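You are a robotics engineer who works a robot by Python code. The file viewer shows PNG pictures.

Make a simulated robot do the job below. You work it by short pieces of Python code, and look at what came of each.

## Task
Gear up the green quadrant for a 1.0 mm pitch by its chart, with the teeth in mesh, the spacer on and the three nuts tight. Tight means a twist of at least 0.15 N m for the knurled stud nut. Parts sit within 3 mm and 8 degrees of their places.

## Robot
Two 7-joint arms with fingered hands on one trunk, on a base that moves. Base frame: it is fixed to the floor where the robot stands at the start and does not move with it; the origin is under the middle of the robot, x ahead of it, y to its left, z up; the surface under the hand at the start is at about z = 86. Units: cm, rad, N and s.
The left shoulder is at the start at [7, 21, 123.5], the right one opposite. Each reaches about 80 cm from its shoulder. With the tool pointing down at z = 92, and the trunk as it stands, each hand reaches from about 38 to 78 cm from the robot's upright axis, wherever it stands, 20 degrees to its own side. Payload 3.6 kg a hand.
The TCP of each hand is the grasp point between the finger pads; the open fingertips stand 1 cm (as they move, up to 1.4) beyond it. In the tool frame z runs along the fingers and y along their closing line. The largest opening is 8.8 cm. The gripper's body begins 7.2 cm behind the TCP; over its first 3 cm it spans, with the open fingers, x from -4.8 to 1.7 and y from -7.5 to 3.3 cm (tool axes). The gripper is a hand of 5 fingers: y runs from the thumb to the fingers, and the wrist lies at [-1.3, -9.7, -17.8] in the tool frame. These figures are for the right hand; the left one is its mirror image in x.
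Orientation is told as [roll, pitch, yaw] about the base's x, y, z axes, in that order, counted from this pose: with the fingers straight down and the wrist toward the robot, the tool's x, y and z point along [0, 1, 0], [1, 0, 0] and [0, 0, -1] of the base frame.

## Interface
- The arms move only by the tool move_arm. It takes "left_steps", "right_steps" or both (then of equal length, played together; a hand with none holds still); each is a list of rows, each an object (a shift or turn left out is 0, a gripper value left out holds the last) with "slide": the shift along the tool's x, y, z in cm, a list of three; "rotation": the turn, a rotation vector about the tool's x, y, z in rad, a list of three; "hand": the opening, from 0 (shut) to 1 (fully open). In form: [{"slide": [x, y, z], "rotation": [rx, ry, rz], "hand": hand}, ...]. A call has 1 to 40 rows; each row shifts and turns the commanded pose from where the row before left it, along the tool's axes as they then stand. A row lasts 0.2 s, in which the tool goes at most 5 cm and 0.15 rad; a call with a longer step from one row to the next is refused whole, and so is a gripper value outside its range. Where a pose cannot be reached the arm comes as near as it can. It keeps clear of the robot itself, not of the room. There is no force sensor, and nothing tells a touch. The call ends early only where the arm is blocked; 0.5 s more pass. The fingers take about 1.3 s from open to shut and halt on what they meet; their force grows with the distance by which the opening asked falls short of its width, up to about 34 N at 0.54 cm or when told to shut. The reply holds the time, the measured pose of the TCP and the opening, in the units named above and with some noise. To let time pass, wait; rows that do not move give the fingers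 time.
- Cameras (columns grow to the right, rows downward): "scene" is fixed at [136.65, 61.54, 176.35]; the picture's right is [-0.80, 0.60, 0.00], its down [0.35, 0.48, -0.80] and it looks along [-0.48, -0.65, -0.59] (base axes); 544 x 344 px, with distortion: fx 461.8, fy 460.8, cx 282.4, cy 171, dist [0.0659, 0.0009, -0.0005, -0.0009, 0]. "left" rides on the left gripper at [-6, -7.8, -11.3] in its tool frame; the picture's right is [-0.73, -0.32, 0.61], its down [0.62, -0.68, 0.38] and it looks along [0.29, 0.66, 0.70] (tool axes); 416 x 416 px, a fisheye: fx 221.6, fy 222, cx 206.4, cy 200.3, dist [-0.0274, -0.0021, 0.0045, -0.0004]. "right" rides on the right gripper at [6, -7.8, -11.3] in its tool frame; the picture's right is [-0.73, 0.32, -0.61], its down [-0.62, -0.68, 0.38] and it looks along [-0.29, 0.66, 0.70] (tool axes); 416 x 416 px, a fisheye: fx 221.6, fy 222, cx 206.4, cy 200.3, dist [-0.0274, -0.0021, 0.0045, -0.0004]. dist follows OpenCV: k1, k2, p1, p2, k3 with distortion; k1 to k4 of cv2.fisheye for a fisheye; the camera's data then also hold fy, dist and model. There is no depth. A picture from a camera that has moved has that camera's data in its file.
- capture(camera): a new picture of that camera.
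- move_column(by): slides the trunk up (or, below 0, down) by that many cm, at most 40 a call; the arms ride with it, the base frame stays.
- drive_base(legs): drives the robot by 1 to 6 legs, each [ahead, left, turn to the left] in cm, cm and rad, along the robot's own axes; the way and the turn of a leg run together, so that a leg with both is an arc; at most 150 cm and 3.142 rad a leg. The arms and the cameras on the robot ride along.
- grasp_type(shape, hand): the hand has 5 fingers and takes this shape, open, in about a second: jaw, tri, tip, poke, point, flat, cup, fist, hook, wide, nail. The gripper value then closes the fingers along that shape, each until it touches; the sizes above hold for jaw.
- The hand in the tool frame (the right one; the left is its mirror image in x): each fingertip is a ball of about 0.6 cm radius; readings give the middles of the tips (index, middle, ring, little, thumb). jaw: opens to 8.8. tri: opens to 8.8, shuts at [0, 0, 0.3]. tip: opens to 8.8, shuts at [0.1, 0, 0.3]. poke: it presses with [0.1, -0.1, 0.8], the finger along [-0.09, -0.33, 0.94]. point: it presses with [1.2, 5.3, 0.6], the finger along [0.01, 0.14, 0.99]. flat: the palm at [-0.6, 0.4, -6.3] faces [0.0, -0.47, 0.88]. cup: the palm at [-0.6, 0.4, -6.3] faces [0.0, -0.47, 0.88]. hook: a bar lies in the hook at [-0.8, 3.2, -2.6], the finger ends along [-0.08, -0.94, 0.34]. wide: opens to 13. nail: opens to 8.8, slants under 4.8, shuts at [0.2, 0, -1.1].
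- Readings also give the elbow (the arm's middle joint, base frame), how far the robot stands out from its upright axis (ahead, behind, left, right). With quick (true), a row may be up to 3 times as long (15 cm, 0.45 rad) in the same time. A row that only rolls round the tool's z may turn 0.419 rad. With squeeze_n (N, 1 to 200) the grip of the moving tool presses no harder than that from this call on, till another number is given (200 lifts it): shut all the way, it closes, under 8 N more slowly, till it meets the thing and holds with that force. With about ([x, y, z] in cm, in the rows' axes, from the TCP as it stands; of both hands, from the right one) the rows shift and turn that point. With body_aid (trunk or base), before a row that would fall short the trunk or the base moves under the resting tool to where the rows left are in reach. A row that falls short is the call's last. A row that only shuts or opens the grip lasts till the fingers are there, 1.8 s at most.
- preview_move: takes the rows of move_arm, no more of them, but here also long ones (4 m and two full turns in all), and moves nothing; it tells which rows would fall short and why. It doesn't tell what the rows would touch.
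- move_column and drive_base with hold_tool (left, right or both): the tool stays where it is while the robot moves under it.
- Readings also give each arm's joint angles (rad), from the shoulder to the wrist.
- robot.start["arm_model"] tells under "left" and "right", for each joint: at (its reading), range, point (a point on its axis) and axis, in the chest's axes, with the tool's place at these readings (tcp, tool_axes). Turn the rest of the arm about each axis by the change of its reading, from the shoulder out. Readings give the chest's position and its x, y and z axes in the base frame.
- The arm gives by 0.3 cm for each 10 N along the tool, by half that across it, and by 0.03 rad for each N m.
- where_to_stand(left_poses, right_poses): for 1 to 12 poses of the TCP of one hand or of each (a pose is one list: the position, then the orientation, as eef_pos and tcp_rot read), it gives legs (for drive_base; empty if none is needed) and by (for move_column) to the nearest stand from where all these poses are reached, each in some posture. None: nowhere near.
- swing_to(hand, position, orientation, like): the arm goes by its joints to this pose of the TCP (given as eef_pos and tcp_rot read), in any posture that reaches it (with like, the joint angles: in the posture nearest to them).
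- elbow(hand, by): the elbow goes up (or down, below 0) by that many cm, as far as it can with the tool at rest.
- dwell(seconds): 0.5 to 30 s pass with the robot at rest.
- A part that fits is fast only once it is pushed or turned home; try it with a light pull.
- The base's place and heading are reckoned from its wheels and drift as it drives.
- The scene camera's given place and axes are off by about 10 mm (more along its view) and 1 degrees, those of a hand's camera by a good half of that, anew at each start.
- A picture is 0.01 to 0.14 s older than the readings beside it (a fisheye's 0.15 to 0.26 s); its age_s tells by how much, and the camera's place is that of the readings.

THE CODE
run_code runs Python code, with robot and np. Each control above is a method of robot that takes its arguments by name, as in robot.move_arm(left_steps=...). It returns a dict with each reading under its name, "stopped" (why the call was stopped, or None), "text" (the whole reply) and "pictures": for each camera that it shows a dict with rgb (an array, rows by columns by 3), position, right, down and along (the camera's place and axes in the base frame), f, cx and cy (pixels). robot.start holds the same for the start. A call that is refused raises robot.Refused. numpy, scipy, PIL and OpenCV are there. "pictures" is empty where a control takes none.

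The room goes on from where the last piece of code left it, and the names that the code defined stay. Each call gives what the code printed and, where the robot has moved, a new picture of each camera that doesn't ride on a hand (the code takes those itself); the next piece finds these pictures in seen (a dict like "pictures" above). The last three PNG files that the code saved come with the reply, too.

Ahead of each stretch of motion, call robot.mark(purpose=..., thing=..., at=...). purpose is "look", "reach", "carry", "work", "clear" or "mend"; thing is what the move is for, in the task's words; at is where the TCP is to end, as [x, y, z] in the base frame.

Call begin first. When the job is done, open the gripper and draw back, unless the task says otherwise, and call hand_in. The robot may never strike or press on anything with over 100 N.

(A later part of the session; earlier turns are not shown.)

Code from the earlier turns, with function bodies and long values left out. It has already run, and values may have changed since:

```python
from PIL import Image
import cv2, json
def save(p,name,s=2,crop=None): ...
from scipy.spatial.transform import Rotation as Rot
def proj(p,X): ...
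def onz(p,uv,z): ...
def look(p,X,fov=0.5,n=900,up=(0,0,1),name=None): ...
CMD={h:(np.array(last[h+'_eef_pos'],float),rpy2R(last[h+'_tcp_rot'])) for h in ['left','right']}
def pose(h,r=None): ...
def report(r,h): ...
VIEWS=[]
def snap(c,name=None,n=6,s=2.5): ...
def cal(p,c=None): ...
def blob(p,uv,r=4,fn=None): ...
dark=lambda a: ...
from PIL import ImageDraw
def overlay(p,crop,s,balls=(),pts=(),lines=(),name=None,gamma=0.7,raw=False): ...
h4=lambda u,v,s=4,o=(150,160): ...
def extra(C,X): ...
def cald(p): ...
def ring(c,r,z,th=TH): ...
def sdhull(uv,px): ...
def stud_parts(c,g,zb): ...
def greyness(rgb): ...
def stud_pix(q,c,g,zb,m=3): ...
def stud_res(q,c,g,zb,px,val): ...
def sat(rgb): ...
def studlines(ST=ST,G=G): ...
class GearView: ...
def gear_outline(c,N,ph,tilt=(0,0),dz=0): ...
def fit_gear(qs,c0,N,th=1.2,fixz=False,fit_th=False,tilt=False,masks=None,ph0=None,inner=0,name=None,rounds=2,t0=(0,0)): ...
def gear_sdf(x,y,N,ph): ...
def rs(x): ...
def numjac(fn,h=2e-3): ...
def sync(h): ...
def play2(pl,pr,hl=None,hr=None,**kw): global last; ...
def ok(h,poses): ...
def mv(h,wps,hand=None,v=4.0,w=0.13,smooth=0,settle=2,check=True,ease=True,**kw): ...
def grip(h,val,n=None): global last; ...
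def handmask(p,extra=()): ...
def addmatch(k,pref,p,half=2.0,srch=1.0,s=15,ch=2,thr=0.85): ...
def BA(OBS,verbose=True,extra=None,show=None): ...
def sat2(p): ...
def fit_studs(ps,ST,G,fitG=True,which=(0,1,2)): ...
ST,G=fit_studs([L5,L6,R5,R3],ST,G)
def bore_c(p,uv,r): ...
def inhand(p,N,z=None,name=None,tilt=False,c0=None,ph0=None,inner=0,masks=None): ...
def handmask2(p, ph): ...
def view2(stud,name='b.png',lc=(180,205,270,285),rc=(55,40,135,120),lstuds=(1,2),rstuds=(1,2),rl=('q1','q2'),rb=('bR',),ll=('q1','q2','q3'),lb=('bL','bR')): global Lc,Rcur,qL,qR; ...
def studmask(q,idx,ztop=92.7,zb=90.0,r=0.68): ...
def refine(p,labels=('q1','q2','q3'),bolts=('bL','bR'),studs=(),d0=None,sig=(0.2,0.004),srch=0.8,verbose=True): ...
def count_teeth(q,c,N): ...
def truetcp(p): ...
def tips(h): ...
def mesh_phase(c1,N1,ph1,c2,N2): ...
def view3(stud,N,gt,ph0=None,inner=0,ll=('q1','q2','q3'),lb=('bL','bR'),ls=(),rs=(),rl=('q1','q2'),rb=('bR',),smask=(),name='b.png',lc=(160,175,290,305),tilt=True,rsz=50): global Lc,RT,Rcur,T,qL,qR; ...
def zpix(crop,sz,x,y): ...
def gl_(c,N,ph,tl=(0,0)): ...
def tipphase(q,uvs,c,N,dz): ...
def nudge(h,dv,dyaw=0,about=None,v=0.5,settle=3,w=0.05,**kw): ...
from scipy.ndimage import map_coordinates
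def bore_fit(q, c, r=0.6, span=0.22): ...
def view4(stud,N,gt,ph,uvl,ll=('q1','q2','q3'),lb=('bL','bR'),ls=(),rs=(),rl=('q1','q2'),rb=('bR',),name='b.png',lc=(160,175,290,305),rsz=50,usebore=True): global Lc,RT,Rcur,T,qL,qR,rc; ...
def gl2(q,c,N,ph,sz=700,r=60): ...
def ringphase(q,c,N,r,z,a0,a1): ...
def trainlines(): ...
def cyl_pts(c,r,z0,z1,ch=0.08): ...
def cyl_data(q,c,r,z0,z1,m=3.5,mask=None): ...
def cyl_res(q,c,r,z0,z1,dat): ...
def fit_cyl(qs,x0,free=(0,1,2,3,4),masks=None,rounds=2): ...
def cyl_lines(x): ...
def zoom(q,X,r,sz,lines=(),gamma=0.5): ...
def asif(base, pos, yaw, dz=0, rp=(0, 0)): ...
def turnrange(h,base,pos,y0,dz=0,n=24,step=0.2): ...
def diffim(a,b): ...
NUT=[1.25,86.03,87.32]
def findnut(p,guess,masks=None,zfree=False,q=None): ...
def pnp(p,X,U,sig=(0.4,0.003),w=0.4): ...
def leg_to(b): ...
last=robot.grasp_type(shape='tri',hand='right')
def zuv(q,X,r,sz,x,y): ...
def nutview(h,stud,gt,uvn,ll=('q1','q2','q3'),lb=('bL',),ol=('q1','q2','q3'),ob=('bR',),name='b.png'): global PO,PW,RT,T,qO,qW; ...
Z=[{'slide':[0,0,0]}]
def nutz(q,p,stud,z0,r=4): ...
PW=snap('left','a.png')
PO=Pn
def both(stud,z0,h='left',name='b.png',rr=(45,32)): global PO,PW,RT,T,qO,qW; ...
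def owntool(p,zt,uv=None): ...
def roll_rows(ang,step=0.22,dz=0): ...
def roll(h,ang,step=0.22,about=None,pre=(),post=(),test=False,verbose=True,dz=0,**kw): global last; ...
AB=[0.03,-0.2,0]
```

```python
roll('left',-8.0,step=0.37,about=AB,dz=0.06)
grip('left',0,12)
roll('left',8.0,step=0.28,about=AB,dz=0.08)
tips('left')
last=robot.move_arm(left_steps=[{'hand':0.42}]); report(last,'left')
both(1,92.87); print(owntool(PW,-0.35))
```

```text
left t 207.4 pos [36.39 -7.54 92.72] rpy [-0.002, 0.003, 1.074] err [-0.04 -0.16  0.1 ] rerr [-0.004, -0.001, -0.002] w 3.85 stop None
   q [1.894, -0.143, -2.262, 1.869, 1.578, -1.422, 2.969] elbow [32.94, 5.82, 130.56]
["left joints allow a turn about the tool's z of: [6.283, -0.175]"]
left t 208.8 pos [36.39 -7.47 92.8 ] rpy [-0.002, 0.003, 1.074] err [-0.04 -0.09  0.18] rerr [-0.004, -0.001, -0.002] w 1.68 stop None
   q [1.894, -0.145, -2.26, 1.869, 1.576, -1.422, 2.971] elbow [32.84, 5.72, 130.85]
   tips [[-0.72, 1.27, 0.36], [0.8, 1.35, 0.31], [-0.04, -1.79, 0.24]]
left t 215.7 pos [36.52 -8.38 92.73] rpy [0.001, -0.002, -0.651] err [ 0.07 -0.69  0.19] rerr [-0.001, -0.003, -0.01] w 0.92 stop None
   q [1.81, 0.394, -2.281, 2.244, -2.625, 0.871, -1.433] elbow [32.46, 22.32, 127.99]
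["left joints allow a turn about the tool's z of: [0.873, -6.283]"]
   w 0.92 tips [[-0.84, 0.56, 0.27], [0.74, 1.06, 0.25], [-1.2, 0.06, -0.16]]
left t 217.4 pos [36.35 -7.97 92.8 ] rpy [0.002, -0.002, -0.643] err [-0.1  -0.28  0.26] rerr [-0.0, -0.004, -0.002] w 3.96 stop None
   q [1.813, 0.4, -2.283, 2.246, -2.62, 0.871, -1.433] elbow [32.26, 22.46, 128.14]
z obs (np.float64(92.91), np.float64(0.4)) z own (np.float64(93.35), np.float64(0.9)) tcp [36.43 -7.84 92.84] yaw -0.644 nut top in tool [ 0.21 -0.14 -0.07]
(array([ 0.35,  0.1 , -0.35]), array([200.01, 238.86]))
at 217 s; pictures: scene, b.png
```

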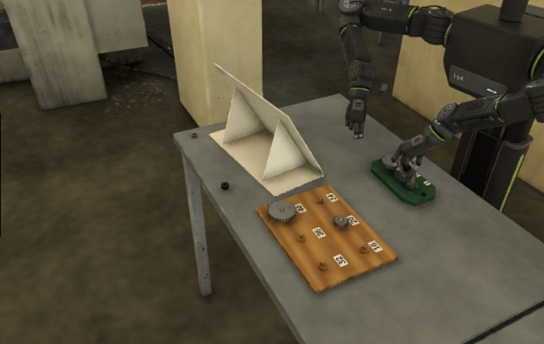

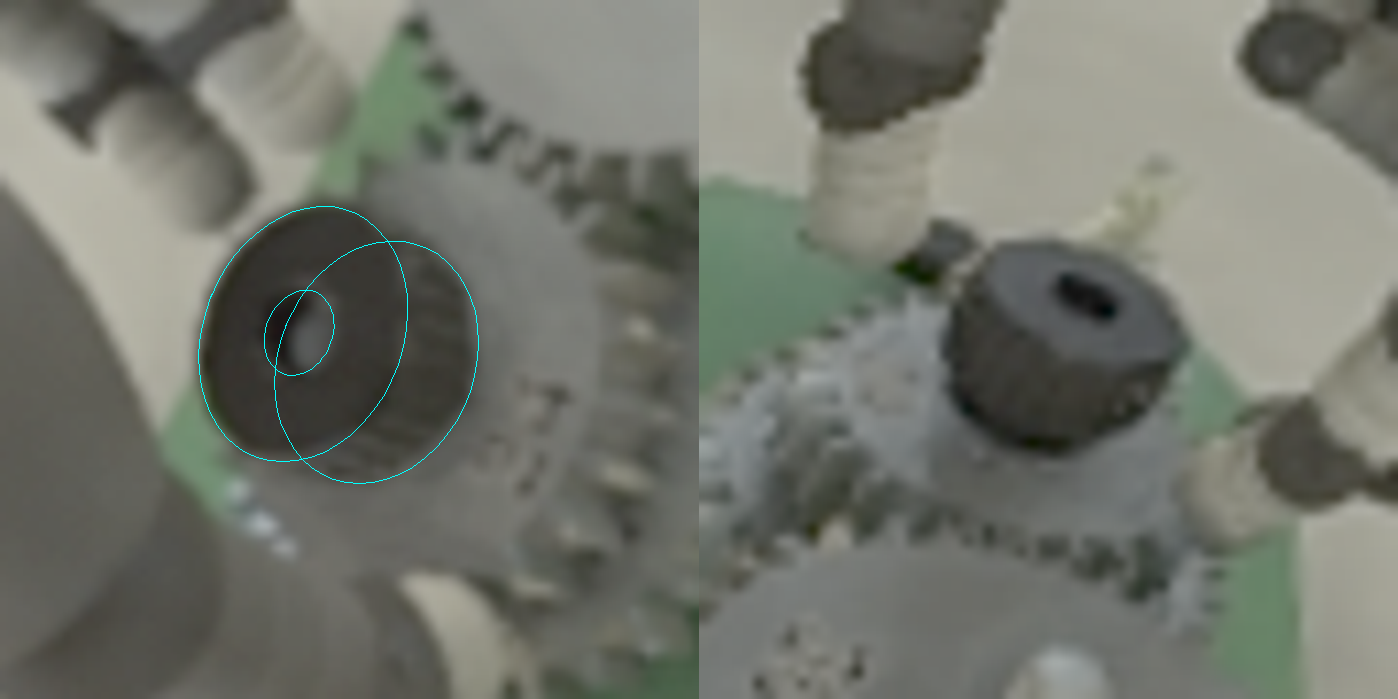

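```python
print(NUT)
save(PW,'l.png',2.5)
P2=snap('right',n=24); P2['d']=PO['d']; q2=cald(P2)
c=np.array([*ST[1],92.91])
th=np.linspace(0,2*np.pi,60)
ln=[ring(c[:2],1.2,92.91,th),ring(c[:2],0.85,91.22,th)]
old=[v for v in VIEWS if v['name']=='right' and 'd' in v][-8:]
print([(v['id'],v['d'][:3].round(2)) for v in old])
ims=[zoom(cald(v),[*ST[1],92.1],22,440,(),0.45) for v in old[-6:]]
Image.fromarray(np.vstack([np.hstack(ims[:3]),np.hstack(ims[3:])])).save('a.png')
Image.fromarray(np.hstack([zoom(q2,[*ST[1],92.1],22,700,(),0.45),zoom(q2,[*ST[1],92.1],22,700,ln,0.45)])).save('b.png')
```

```text
[1.25, 86.03, 87.32]
[(103, array([-0.01, -0.06,  0.02])), (105, array([ 0.02, -0.07,  0.02])), (107, array([ 0.02, -0.07,  0.02])), (109, array([-0.06,  0.14, -0.02])), (111, array([-0.02,  0.13, -0.02])), (113, array([-0.02,  0.15, -0.03])), (115, array([-0.02,  0.12, -0.01])), (116, array([-0.02,  0.12, -0.01]))]
at 217 s; pictures: l.png, a.png, b.png
```

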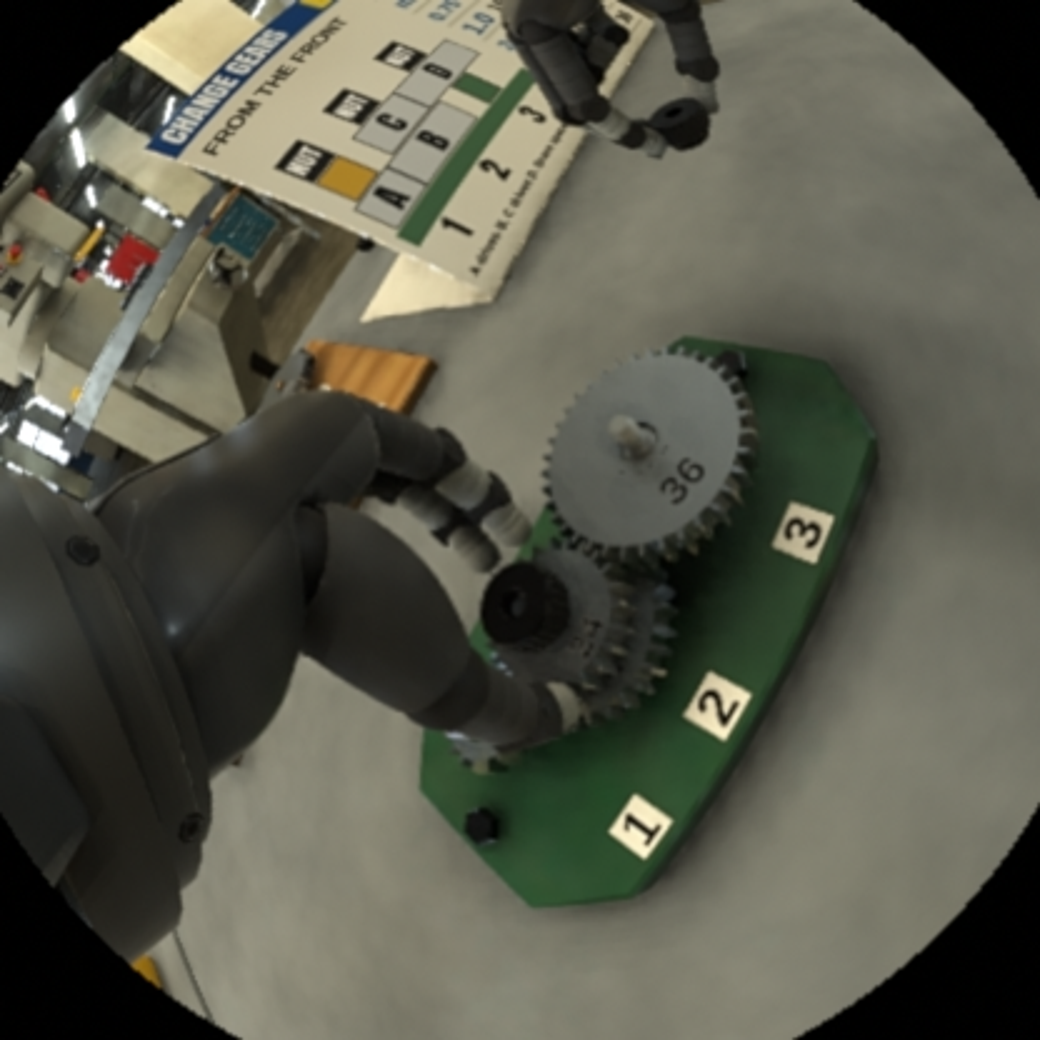

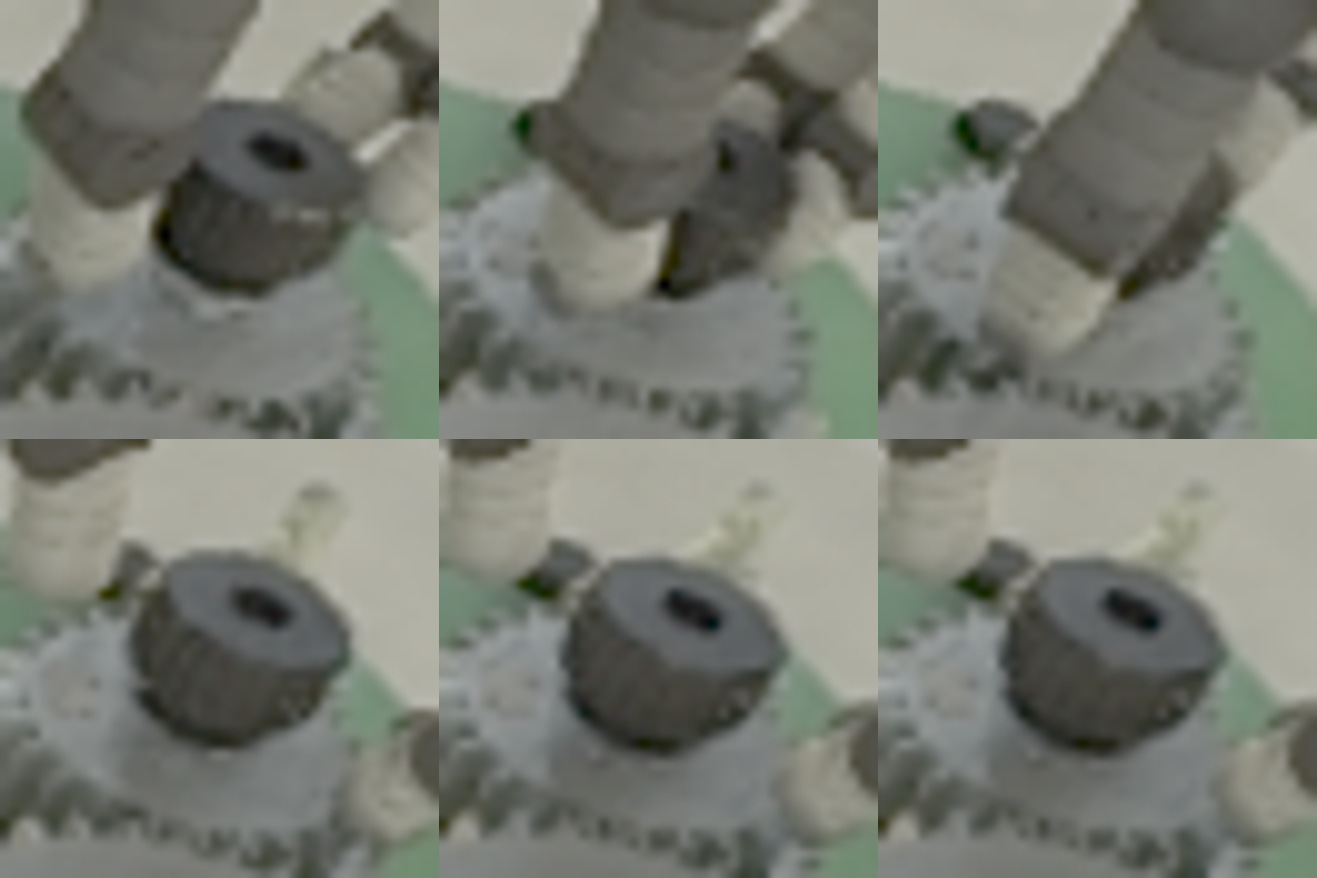

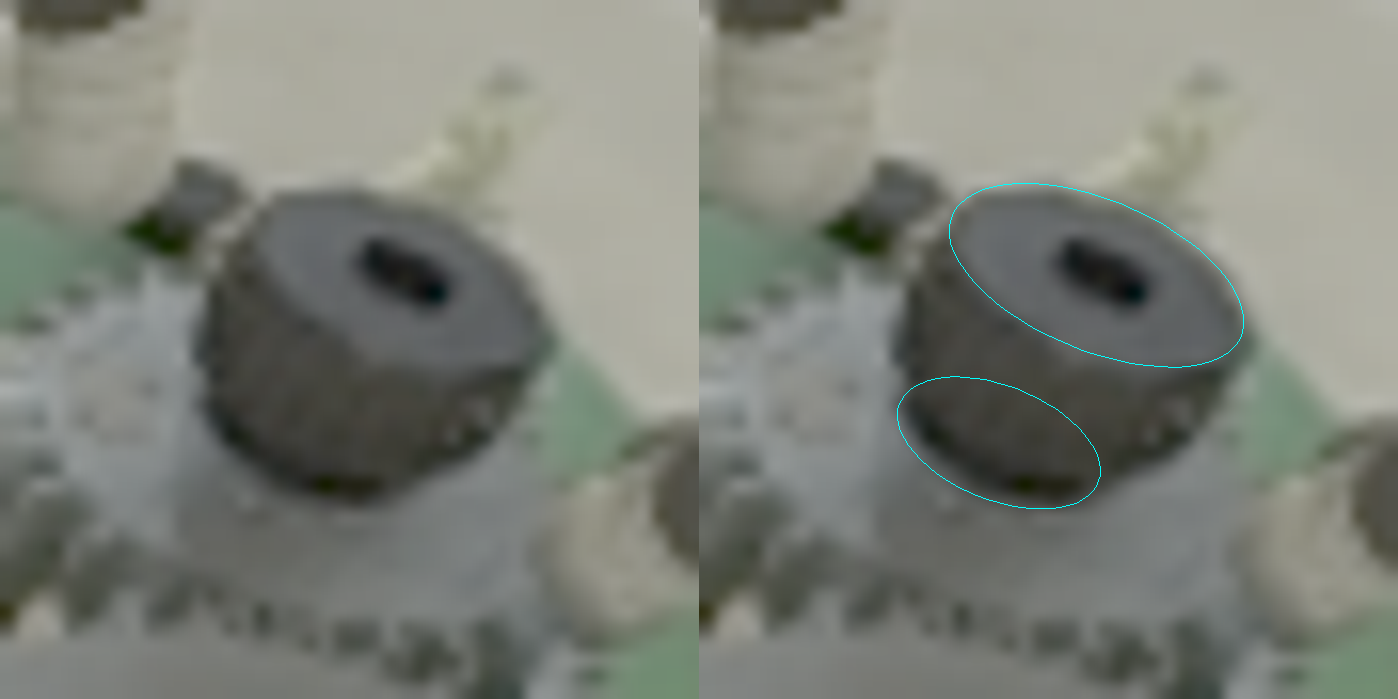

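```python
PW2=snap('left',n=24); qW2=cal(PW2)
tr,Rr=pose('right'); cn=tr+Rr@np.array([0.35,-0.05,0.5])
print('elev',np.degrees(np.arctan2(qW2['position'][2]-cn[2],np.linalg.norm(qW2['position'][:2]-cn[:2]))),np.linalg.norm(qW2['position']-cn))
print('elev obs',np.degrees(np.arctan2(q2['position'][2]-91.5,np.linalg.norm(q2['position'][:2]-ST[1]))))
def upview(q,X,half=2.2,n=660,gamma=0.5):
    d=np.linalg.norm(np.array(X)-q['position']); im=look(q,X,fov=2*np.arctan(half/d),n=n)
    im=(255*(im/255.)**gamma).astype(np.uint8).copy()
    for k in np.arange(-2,2.01,0.5):
        y=int(round((k/half+1)/2*(n-1))); cv2.line(im,(0,y),(12,y),(255,0,0),1); cv2.line(im,(y,0),(y,12),(255,0,0),1)
    return im
Image.fromarray(np.vstack([np.hstack([upview(qW2,cn),upview(q2,[*ST[1],92.06])]),np.hstack([upview(cald(VIEWS[107]),[*ST[1],92.46]),upview(cald(VIEWS[113]),[*ST[1],92.17])])])).save('a.png')
```

```text
elev 25.878669273472163 25.582162611580387
elev obs 30.420573565823215
at 217 s; pictures: a.png
```

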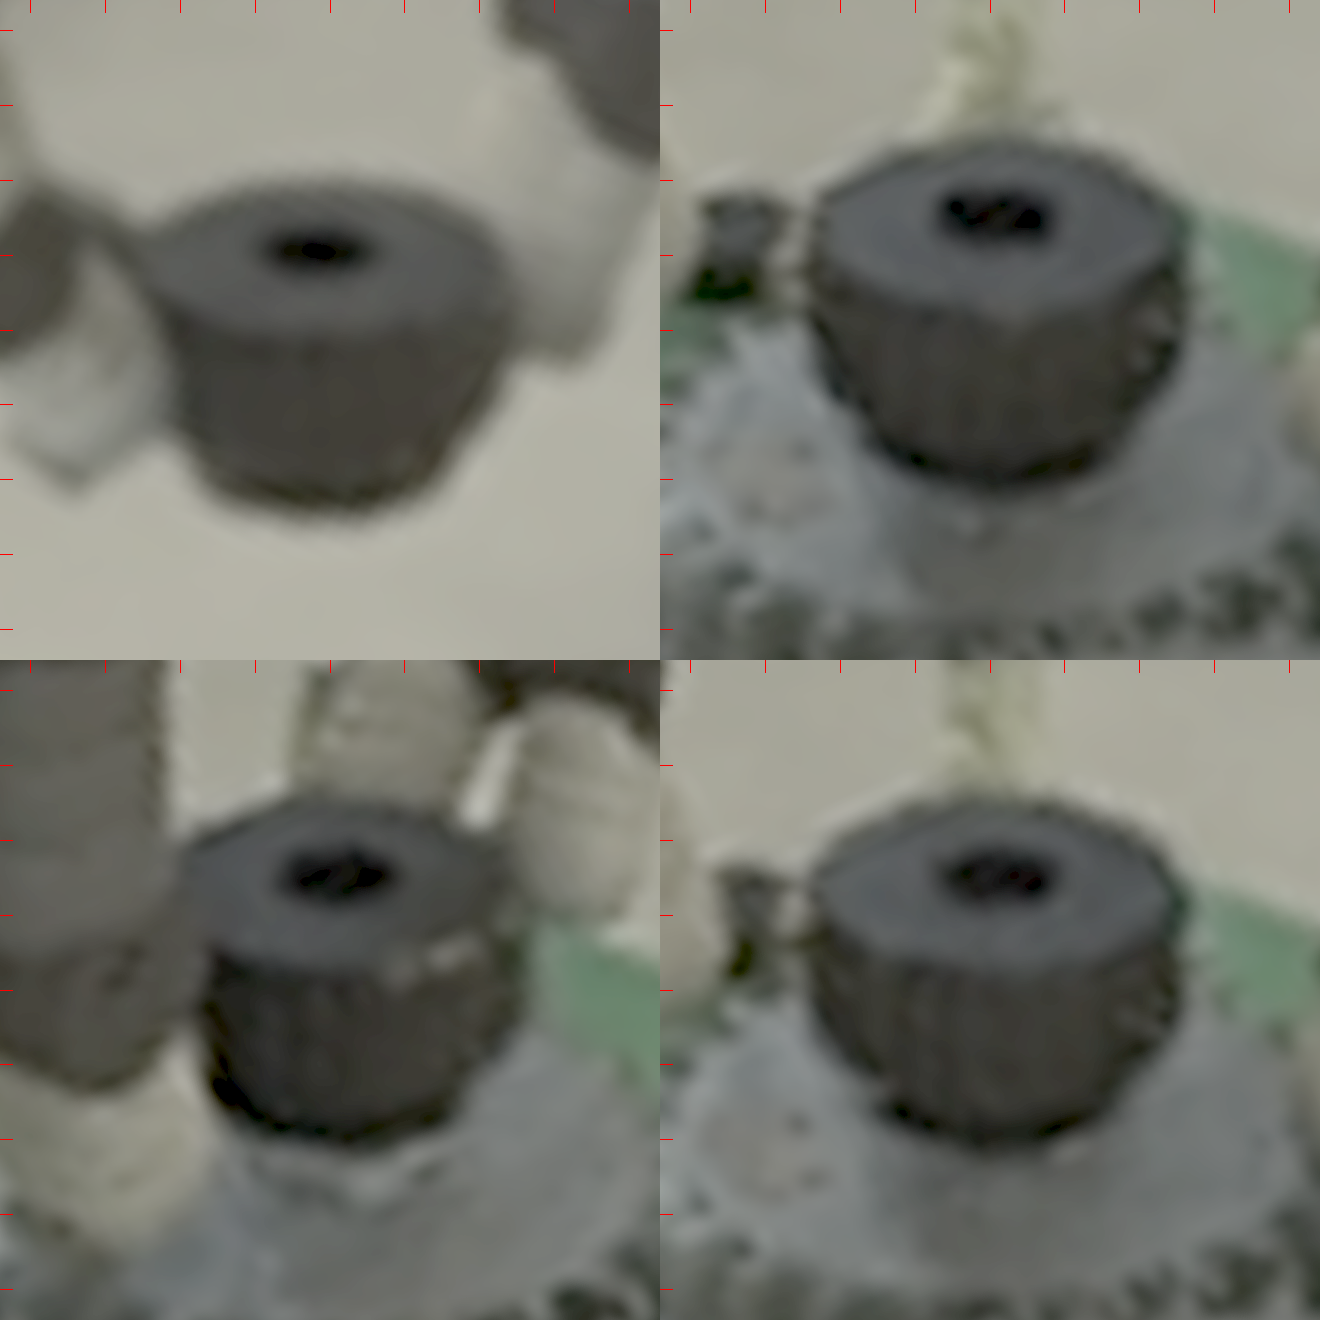

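```python
def owncyl(p,ztop,stud,name=None):
    q=cal(p); g=p['tcp']+p['R']@np.array([0.1,-0.15,0])
    x=fit_cyl([q],[g[0],g[1],1.22,ztop-1.1,ztop],free=(0,1),masks=[handmask2(p,p)])
    t=p['R'].T@(np.array([x[0],x[1],ztop])-p['tcp'])
    if name: Image.fromarray(zoom(q,[x[0],x[1],ztop-0.6],45,700,cyl_lines(x))).save(name)
    return t,x
print(owncyl(PW2,92.91,1))
roll('left',-8.0,step=0.37,about=[0.15,-0.15,0],dz=0.22,post=Z*2)
PW=snap('left'); print(owncyl(PW,92.91,1,'b.png'))
```

```text
(array([ 0.21, -0.09, -0.11]), array([36.4 , -7.75,  1.22, 91.81, 92.91]))
left t 223.2 pos [36.69 -7.6  92.55] rpy [-0.001, 0.0, 1.071] err [ 0.07 -0.19  0.23] rerr [-0.001, -0.002, -0.005] w 3.78 stop None
   q [1.894, -0.154, -2.272, 1.855, 1.581, -1.41, 2.962] elbow [32.67, 5.56, 130.59]
["left joints allow a turn about the tool's z of: [6.283, -0.175]"]
(array([ 0.42, -0.14, -0.36]), array([36.25, -7.52,  1.22, 91.81, 92.91]))
at 223 s; pictures: scene, b.png
```

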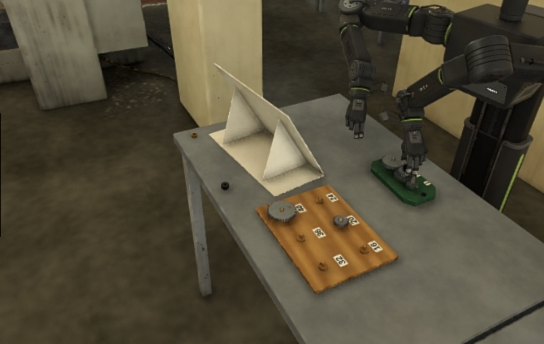

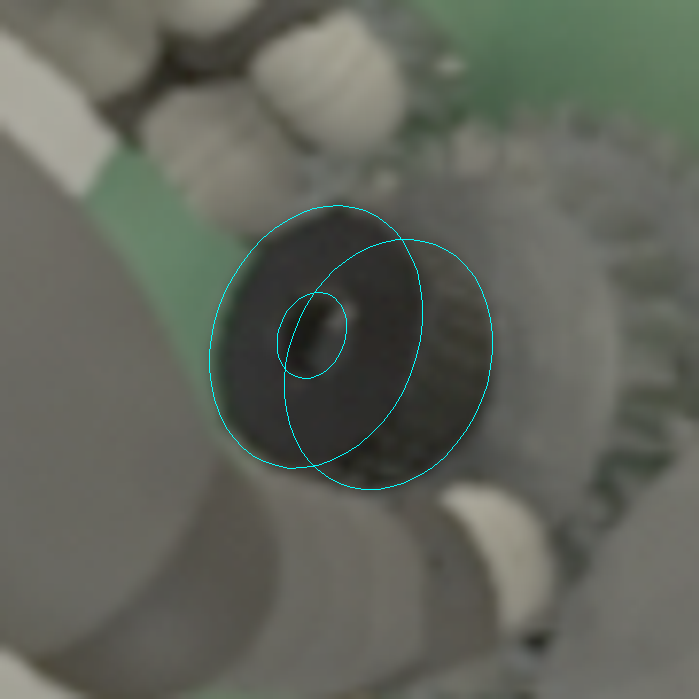

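```python
def tslide(h,d,settle=1,**kw):
    p,R=CMD[h]; return mv(h,[(p+R@np.array(d,float),R)],v=0.5,settle=settle,**kw)
tslide('left',[0.45,0,0.03],settle=2)
PW=snap('left',n=3); t,x=owncyl(PW,92.91,1); print(t)
if abs(t[0])<0.2:
    grip('left',0,12)
    AB=[0,-0.27,0]
    roll('left',4.0,step=0.28,about=AB,dz=0.03); tips('left')
```

```text
left t 224.1 pos [36.28 -7.35 92.55] rpy [-0.002, -0.001, 1.07] err [ 0.05 -0.15  0.26] rerr [-0.001, -0.003, -0.006] w 3.78 stop None
   q [1.895, -0.15, -2.274, 1.874, 1.576, -1.408, 2.974] elbow [32.65, 5.41, 130.96]
[ 0.01 -0.23 -0.36]
left t 226.0 pos [36.27 -7.33 92.55] rpy [-0.002, -0.001, 1.07] err [ 0.04 -0.13  0.26] rerr [-0.001, -0.003, -0.006] w 1.5 stop None
   q [1.895, -0.15, -2.274, 1.874, 1.576, -1.41, 2.974] elbow [32.65, 5.41, 130.96]
   tips [[-0.72, 1.31, 0.45], [0.72, 0.95, 0.36], [0.1, -1.79, 0.25]]
left t 229.9 pos [36.45 -7.75 92.46] rpy [0.009, 0.001, -2.928] err [ 0.61 -0.25  0.2 ] rerr [-0.009, -0.004, -0.004] w 0.97 stop None
   q [1.684, 0.201, -2.145, 1.51, -0.719, 1.215, 1.122] elbow [34.49, 16.27, 125.13]
["left joints allow a turn about the tool's z of: [4.712, -1.396]"]
   w 0.97 tips [[-0.85, 1.39, 0.38], [0.99, -1.23, -0.99], [-0.66, -1.38, 0.18]]
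at 230 s; pictures: scene
```

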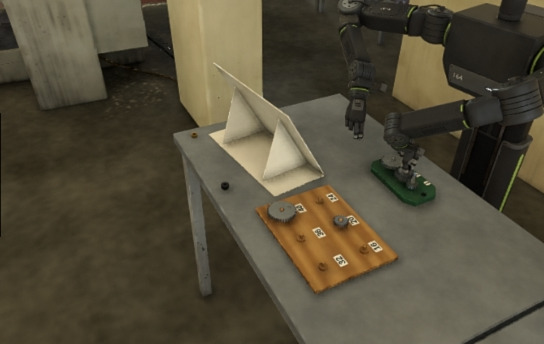

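```python
PW=snap('left','l.png'); Pn=snap('right',n=16); Pn['d']=PO['d']; qn=cald(Pn)
Image.fromarray(np.hstack([upview(qn,[*ST[1],92.3],4.0),upview(cal(PW),[*ST[1],92.3],4.0)])).save('a.png')
print(np.array(last['left_fingertips']))
```

```text
[[-0.85  1.39  0.38]
 [ 0.99 -1.23 -0.99]
 [ 2.14 -0.32 -5.58]
 [ 3.14 -0.49 -5.96]
 [-0.66 -1.38  0.18]]
at 230 s; pictures: l.png, a.png
```

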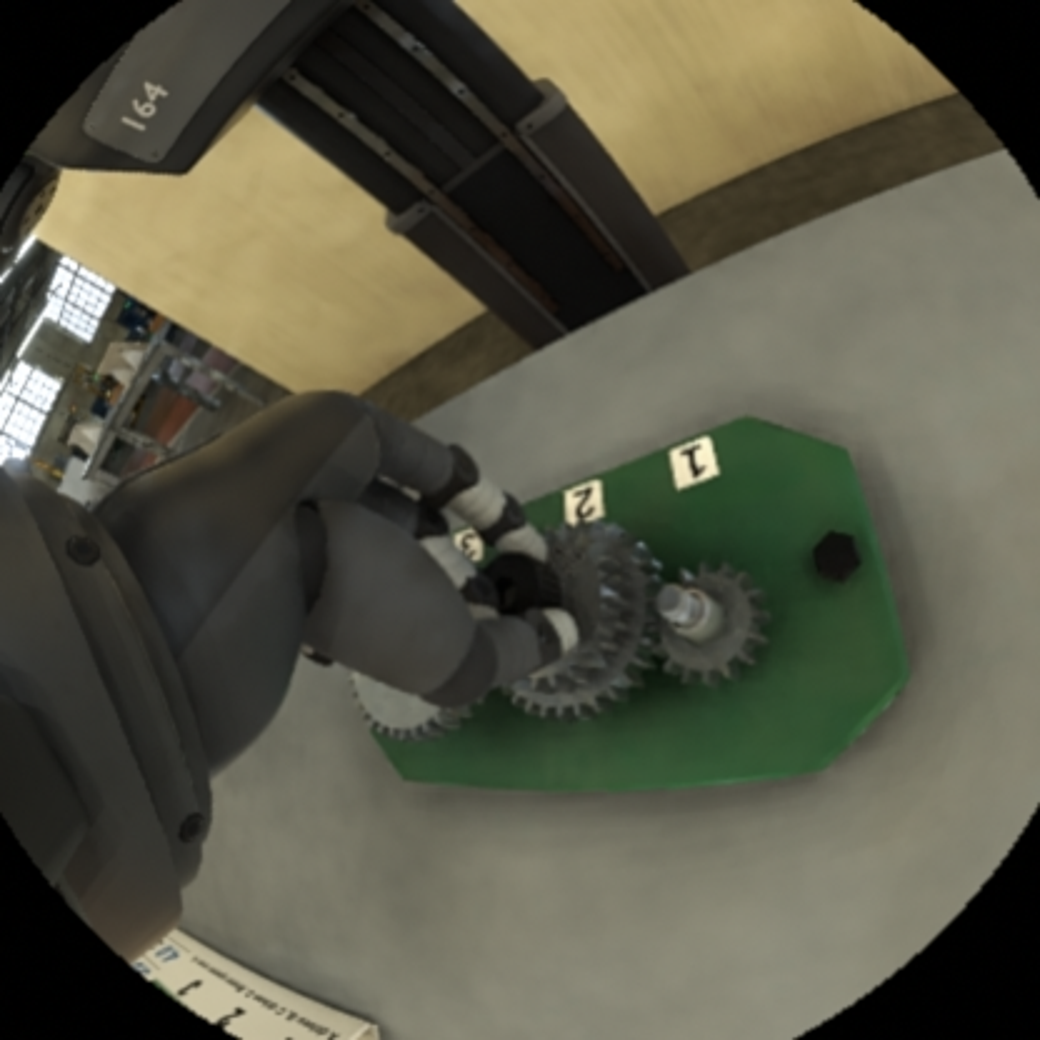

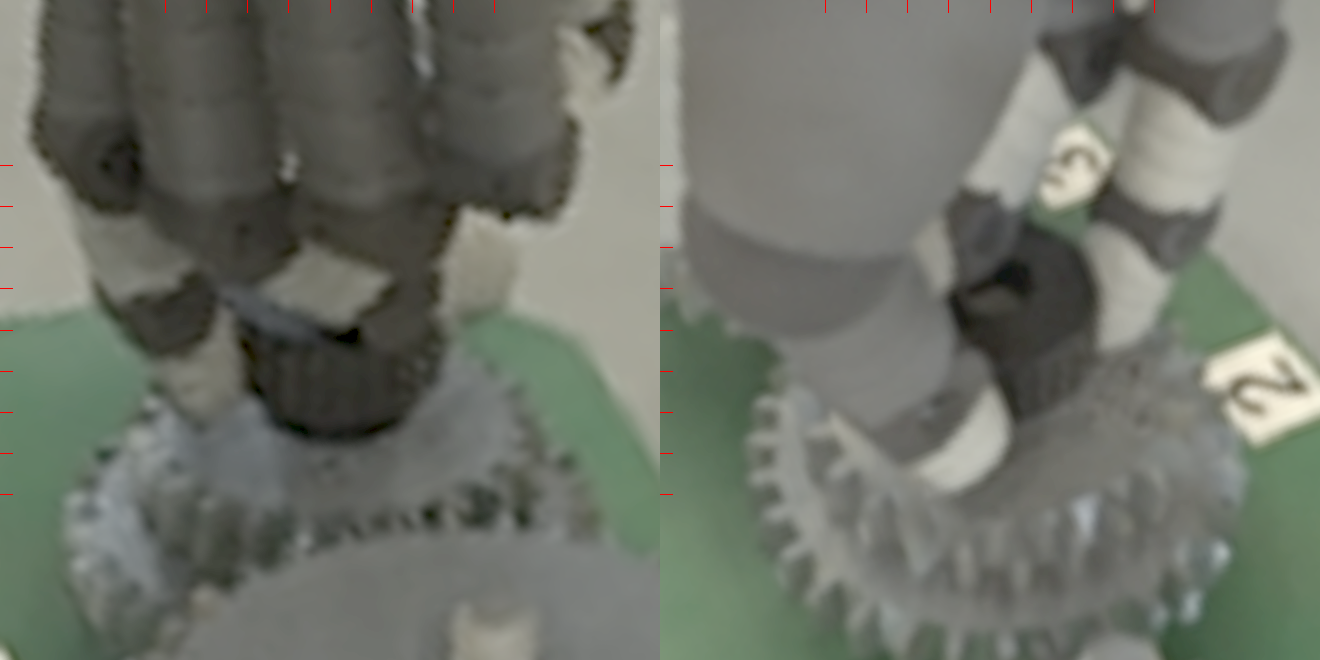

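```python
r=robot.capture(camera='left'); print([k for k in r.keys()])
def reads(h,n=12):
    A=[]
    for i in range(n):
        r=robot.capture(camera=h)
        if h+'_eef_pos' not in r: return None
        A.append(np.r_[r[h+'_eef_pos'],r[h+'_tcp_rot'],r[h+'_joint angles'],np.array(r[h+'_fingertips'])[[0,1,4]].ravel()])
    A=np.array(A); return A.mean(0),A.std(0)
np.set_printoptions(linewidth=200)
RA=reads('left')
if RA: print(RA[0].round(4).tolist(),'\n',RA[1].round(4).tolist())
grip('left',0.45)
RB=reads('left')
if RB: print((RB[0]-RA[0]).round(4).tolist())
PW=snap('left'); print(owncyl(PW,92.88,1,'b.png'))
Pn=snap('right',n=16); Pn['d']=PO['d']; qn=cald(Pn); print(nutz(qn,Pn,1,92.9))
Image.fromarray(upview(qn,[*ST[1],92.3],4.0)).save('a.png')
```

```text
['stopped', 'text', 'taken', 'pictures']
left t 231.8 pos [35.78 -7.64 92.35] rpy [0.006, -0.002, -2.93] err [-0.06 -0.14  0.09] rerr [-0.007, -0.0, -0.006] w 4.23 stop None
   q [1.682, 0.197, -2.149, 1.515, -0.717, 1.211, 1.127] elbow [34.14, 16.41, 124.92]
   tips [[-0.7, 2.51, 0.34], [0.72, 2.65, 0.2], [-0.03, -2.74, 0.19]]
(array([ 0.17, -0.52, -0.53]), array([36.32, -7.7 ,  1.22, 91.78, 92.88]))
(np.float64(93.06), np.float64(0.8))
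at 232 s; pictures: scene, b.png, a.png
```

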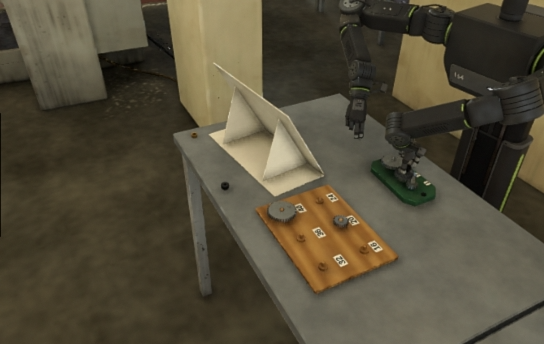

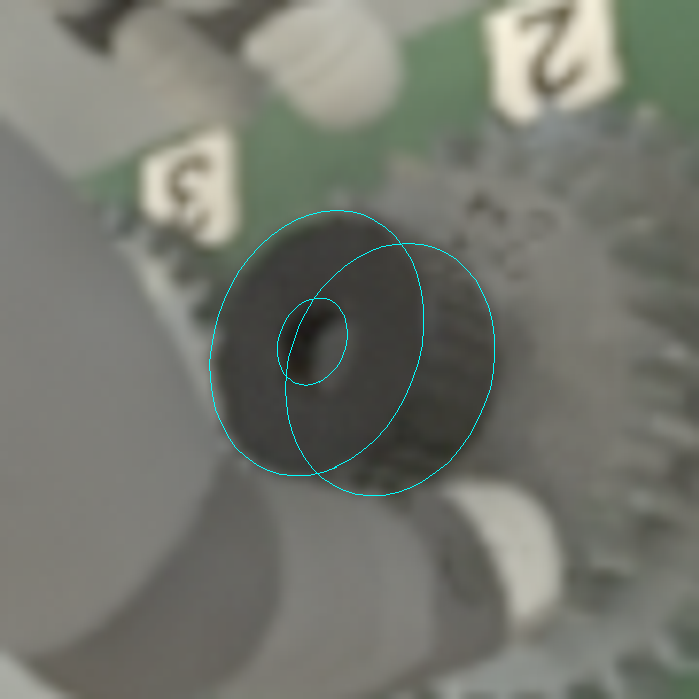

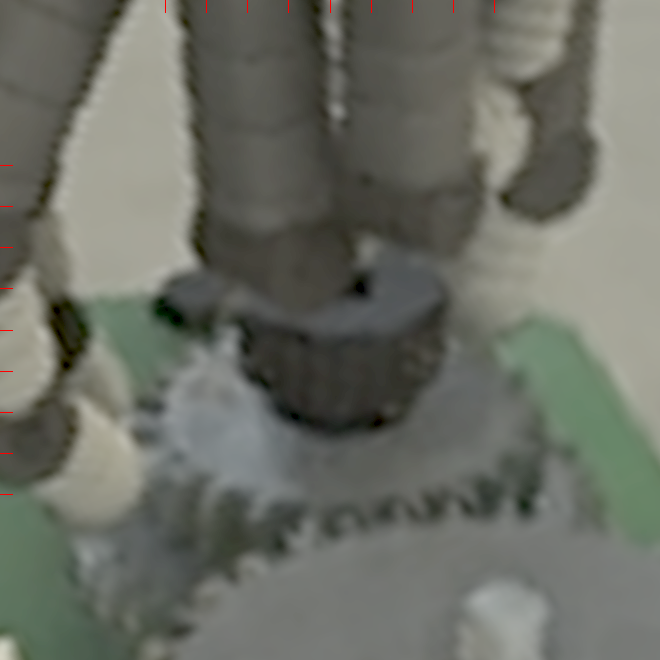

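```python
def knurl(q,stud,ztop,N=None):
    c=np.array(ST[stud]); a=np.arctan2(*(q['position'][:2]-c)[::-1]); th=np.linspace(a-0.9,a+0.9,300); V=0
    for z in np.linspace(ztop-0.85,ztop-0.2,8):
        uv=proj(q,ring(c,1.22,z,th)); V=V+map_coordinates(q['rgb'].astype(float).mean(-1),[uv[:,1],uv[:,0]],order=3)/8
    out=[]
    for n in ([N] if N else range(18,42)):
        A=np.c_[np.cos(n*th),np.sin(n*th),np.vander((th-th.mean()),5)]; w=np.linalg.lstsq(A,V,rcond=None)[0]
        out.append((n,round(float((np.arctan2(w[1],w[0])/n)%(2*np.pi/n)),3),round(float(np.hypot(w[0],w[1])),2)))
    return sorted(out,key=lambda x:-x[2])[:3]
for v,z in ((VIEWS[113],93.02),(VIEWS[116],92.91),(Pn,92.9)): print(knurl(cald(v),1,z))
K0=Pn
tslide('left',[0.12,-0.38,-0.08],settle=2)
PW=snap('left',n=3); t,x=owncyl(PW,92.89,1); print(t)
grip('left',0,25)
for i in range(2):
    roll('left',0.25,step=0.12,about=AB); tips('left')
    Pn=snap('right',n=16); Pn['d']=PO['d']; print(knurl(cald(Pn),1,92.9))
    tp=np.array(last['left_fingertips'])
    if tp[4,0]<-0.45 or tp[1,1]<0.5: break
Image.fromarray(upview(cald(Pn),[*ST[1],92.3],4.0)).save('a.png')
```

```text
[(22, 0.251, 0.94), (21, 0.06, 0.92), (23, 0.147, 0.74)]
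[(22, 0.061, 0.86), (21, 0.16, 0.8), (23, 0.245, 0.67)]
[(21, 0.045, 0.98), (20, 0.142, 0.93), (22, 0.241, 0.77)]
left t 232.7 pos [36.29 -7.61 92.56] rpy [0.006, -0.002, -2.93] err [ 0.06 -0.08  0.22] rerr [-0.007, -0.0, -0.006] w 4.07 stop None
   q [1.681, 0.197, -2.145, 1.499, -0.716, 1.223, 1.119] elbow [34.14, 16.41, 124.92]
[-0.   -0.06 -0.33]
left t 234.6 pos [36.28 -7.61 92.53] rpy [0.006, -0.002, -2.93] err [ 0.05 -0.08  0.19] rerr [-0.007, -0.0, -0.006] w 1.6 stop None
   q [1.681, 0.195, -2.147, 1.497, -0.716, 1.223, 1.119] elbow [34.14, 16.41, 124.92]
   tips [[-0.8, 1.19, 0.3], [0.81, 1.31, 0.27], [-0.01, -1.69, 0.24]]
left t 236.1 pos [36.32 -7.32 92.55] rpy [0.0, 0.004, 3.106] err [0.09 0.14 0.21] rerr [-0.001, -0.005, -0.003] w 1.46 stop None
   q [1.674, 0.127, -2.14, 1.45, -0.773, 1.349, 0.963] elbow [34.39, 14.12, 124.72]
["left joints allow a turn about the tool's z of: [4.538, -1.571]"]
   w 1.46 tips [[-0.55, 1.04, 0.29], [1.36, 1.04, 0.24], [-0.08, -1.47, 0.14]]
[(24, 0.179, 1.54), (23, 0.011, 1.46), (27, 0.087, 1.02)]
left t 237.6 pos [36.33 -7.27 92.53] rpy [-0.006, -0.001, 2.858] err [0.09 0.13 0.19] rerr [0.006, -0.002, -0.001] w 1.42 stop None
   q [1.721, 0.031, -2.211, 1.421, -0.764, 1.414, 0.764] elbow [34.25, 11.02, 126.05]
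["left joints allow a turn about the tool's z of: [4.189, -1.92]"]
   w 1.42 tips [[-0.55, 1.04, 0.29], [1.36, 1.04, 0.24], [-0.45, -1.5, 0.22]]
[(23, 0.013, 2.09), (24, 0.171, 1.99), (22, 0.127, 1.94)]
at 238 s; pictures: scene, a.png
```

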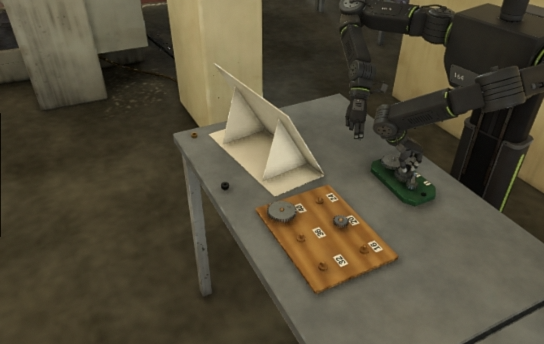

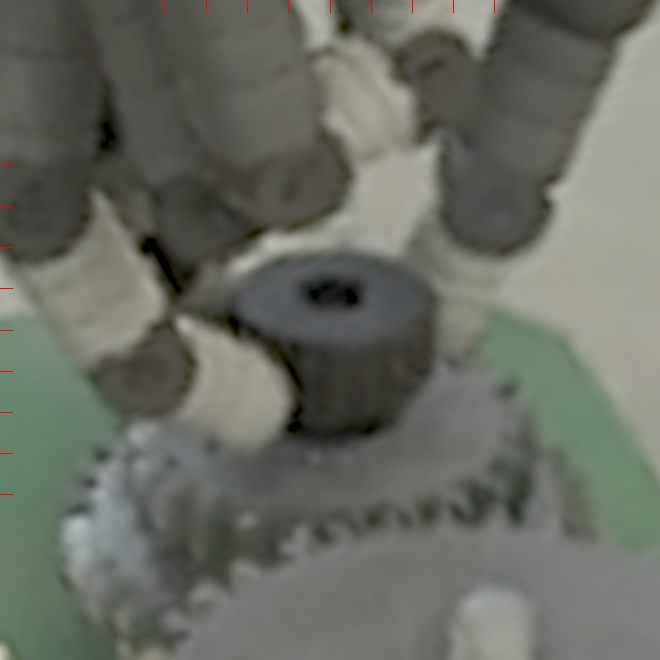

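```python
def strip(q,stud,ztop,span=1.2):
    c=np.array(ST[stud]); a=np.arctan2(*(q['position'][:2]-c)[::-1]); th=np.linspace(a-span,a+span,960); rows=[]
    for z in np.linspace(ztop-0.05,ztop-1.05,150):
        uv=proj(q,ring(c,1.22,z,th)); rows.append(map_coordinates(q['rgb'].astype(float).mean(-1),[uv[:,1],uv[:,0]],order=3))
    im=np.array(rows); m=np.median(im); return np.clip((im-m)*9+128,0,255).astype(np.uint8)
rv=[v for v in VIEWS if v['name']=='right' and v['id']>=113]
print([v['id'] for v in rv])
Image.fromarray(np.vstack([np.vstack([strip(cald(v),1,92.9 if v['id']>113 else 93.02),np.zeros((4,960),np.uint8)]) for v in rv])).save('a.png')
LA=snap('left',n=24); RAq=dict(last)
print(owncyl(LA,92.89,1))
tp=LA['tcp']+LA['tips'][[0,1,4]]@LA['R'].T
Image.fromarray(overlay(LA,(150,185,270,305),7,balls=[(t,0.6) for t in tp],gamma=0.5)).save('b.png')
```

```text
[113, 115, 116, 121, 123, 125, 126]
(array([ 0.45,  0.09, -0.36]), array([36.12, -7.68,  1.22, 91.79, 92.89]))
at 238 s; pictures: a.png, b.png
```

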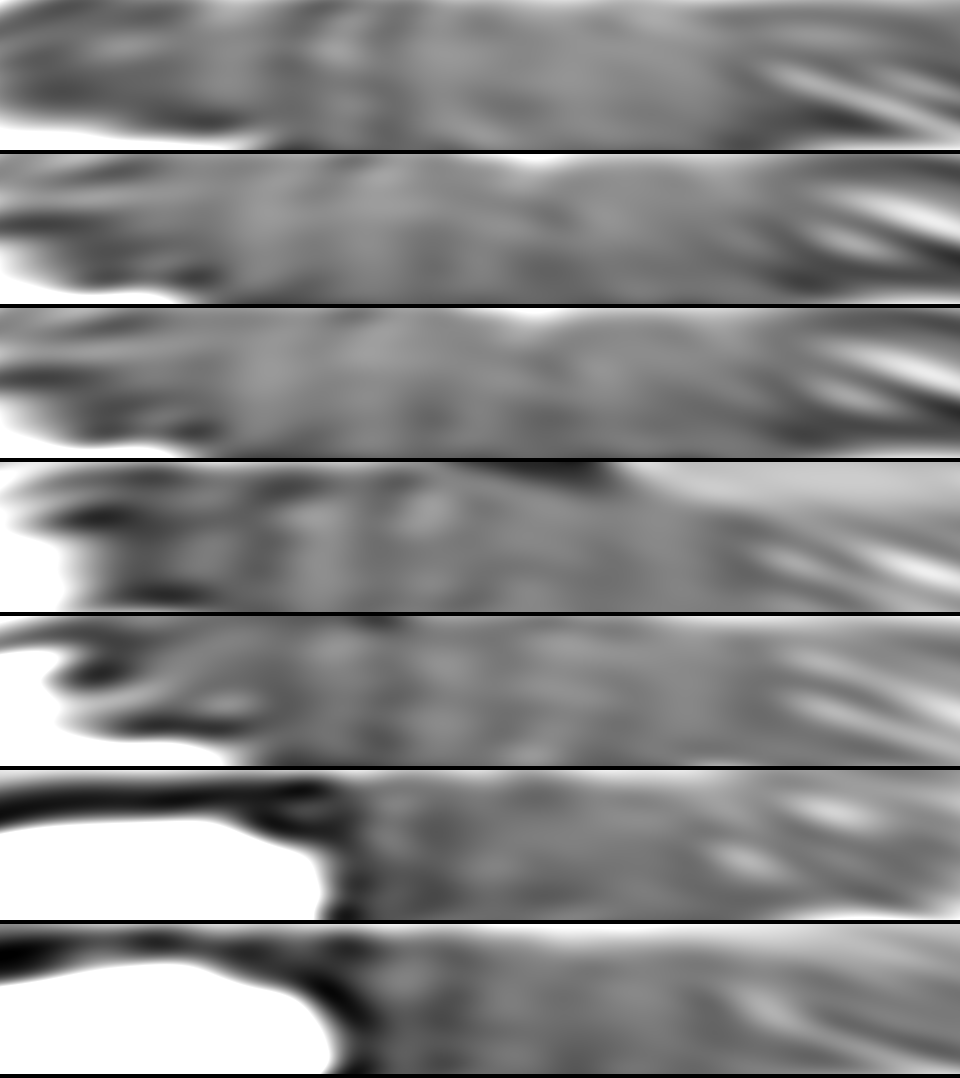

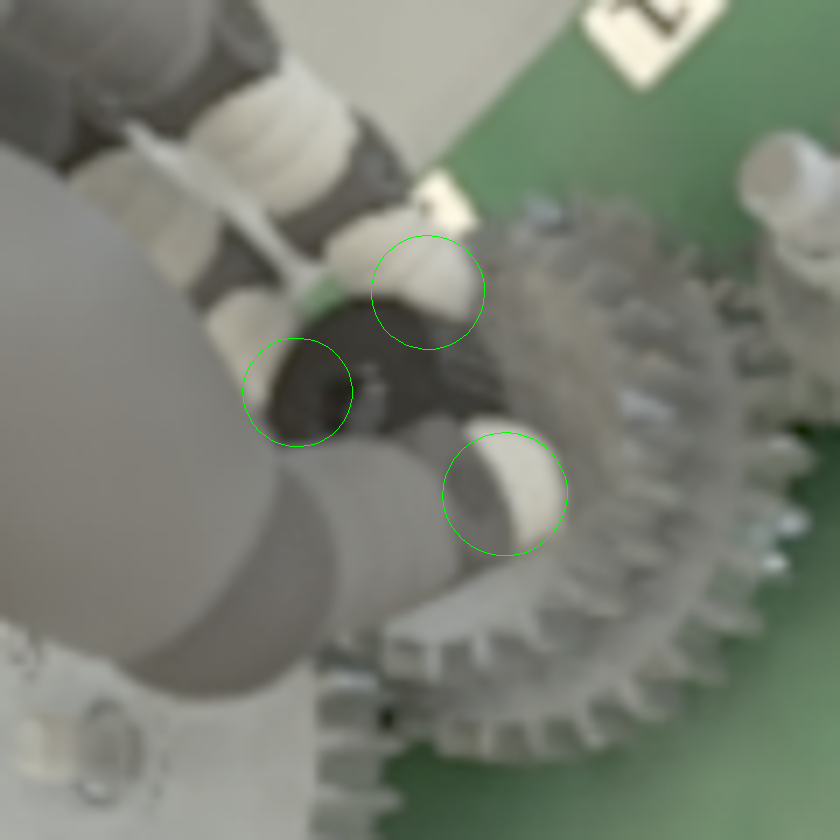

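```python
grip('left',0.45)
LB=snap('left',n=24); RBq=dict(last)
print(owncyl(LB,92.89,1))
def relpose(A,B,name=None):
    qa=cald(A); ga=cv2.cvtColor(A['rgb'],cv2.COLOR_RGB2GRAY); gb=cv2.cvtColor(B['rgb'],cv2.COLOR_RGB2GRAY)
    m=np.zeros((416,416),np.uint8); cv2.circle(m,(206,200),200,255,-1)
    pts=cv2.goodFeaturesToTrack(ga,400,0.01,5,mask=m)
    nb,st,er=cv2.calcOpticalFlowPyrLK(ga,gb,pts,None,winSize=(13,13),maxLevel=2,criteria=(3,50,0.001))
    ok_=(st.ravel()==1)&(er.ravel()<6); ua=pts.reshape(-1,2)[ok_]; ub=nb.reshape(-1,2)[ok_]
    return qa,ua,ub
qa,ua,ub=relpose(LA,LB)
im=Image.fromarray(LA['rgb']).resize((1040,1040),Image.BICUBIC); d=ImageDraw.Draw(im)
for a,b in zip(ua,ub):
    d.line([*(a*2.5),*((a+(b-a)*6)*2.5)],fill=(255,0,0)); d.ellipse([*(a*2.5-2),*(a*2.5+2)],fill=(0,255,0))
im.save('a.png')
print(np.array(RBq['left_joint angles'])-RAq['left_joint angles'])
```

```text
left t 239.3 pos [36.12 -7.62 92.54] rpy [-0.005, -0.001, 2.855] err [-0.12 -0.22  0.2 ] rerr [0.005, -0.001, -0.004] w 3.95 stop None
   q [1.719, 0.03, -2.21, 1.421, -0.766, 1.412, 0.763] elbow [34.42, 10.86, 125.8]
   tips [[-0.7, 2.51, 0.27], [0.88, 2.42, 0.3], [0.04, -2.64, 0.22]]
(array([ 0.01, -0.13, -0.35]), array([36.24, -7.67,  1.22, 91.79, 92.89]))
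[-0. -0.  0.  0. -0. -0. -0.]
at 239 s; pictures: scene, a.png
```

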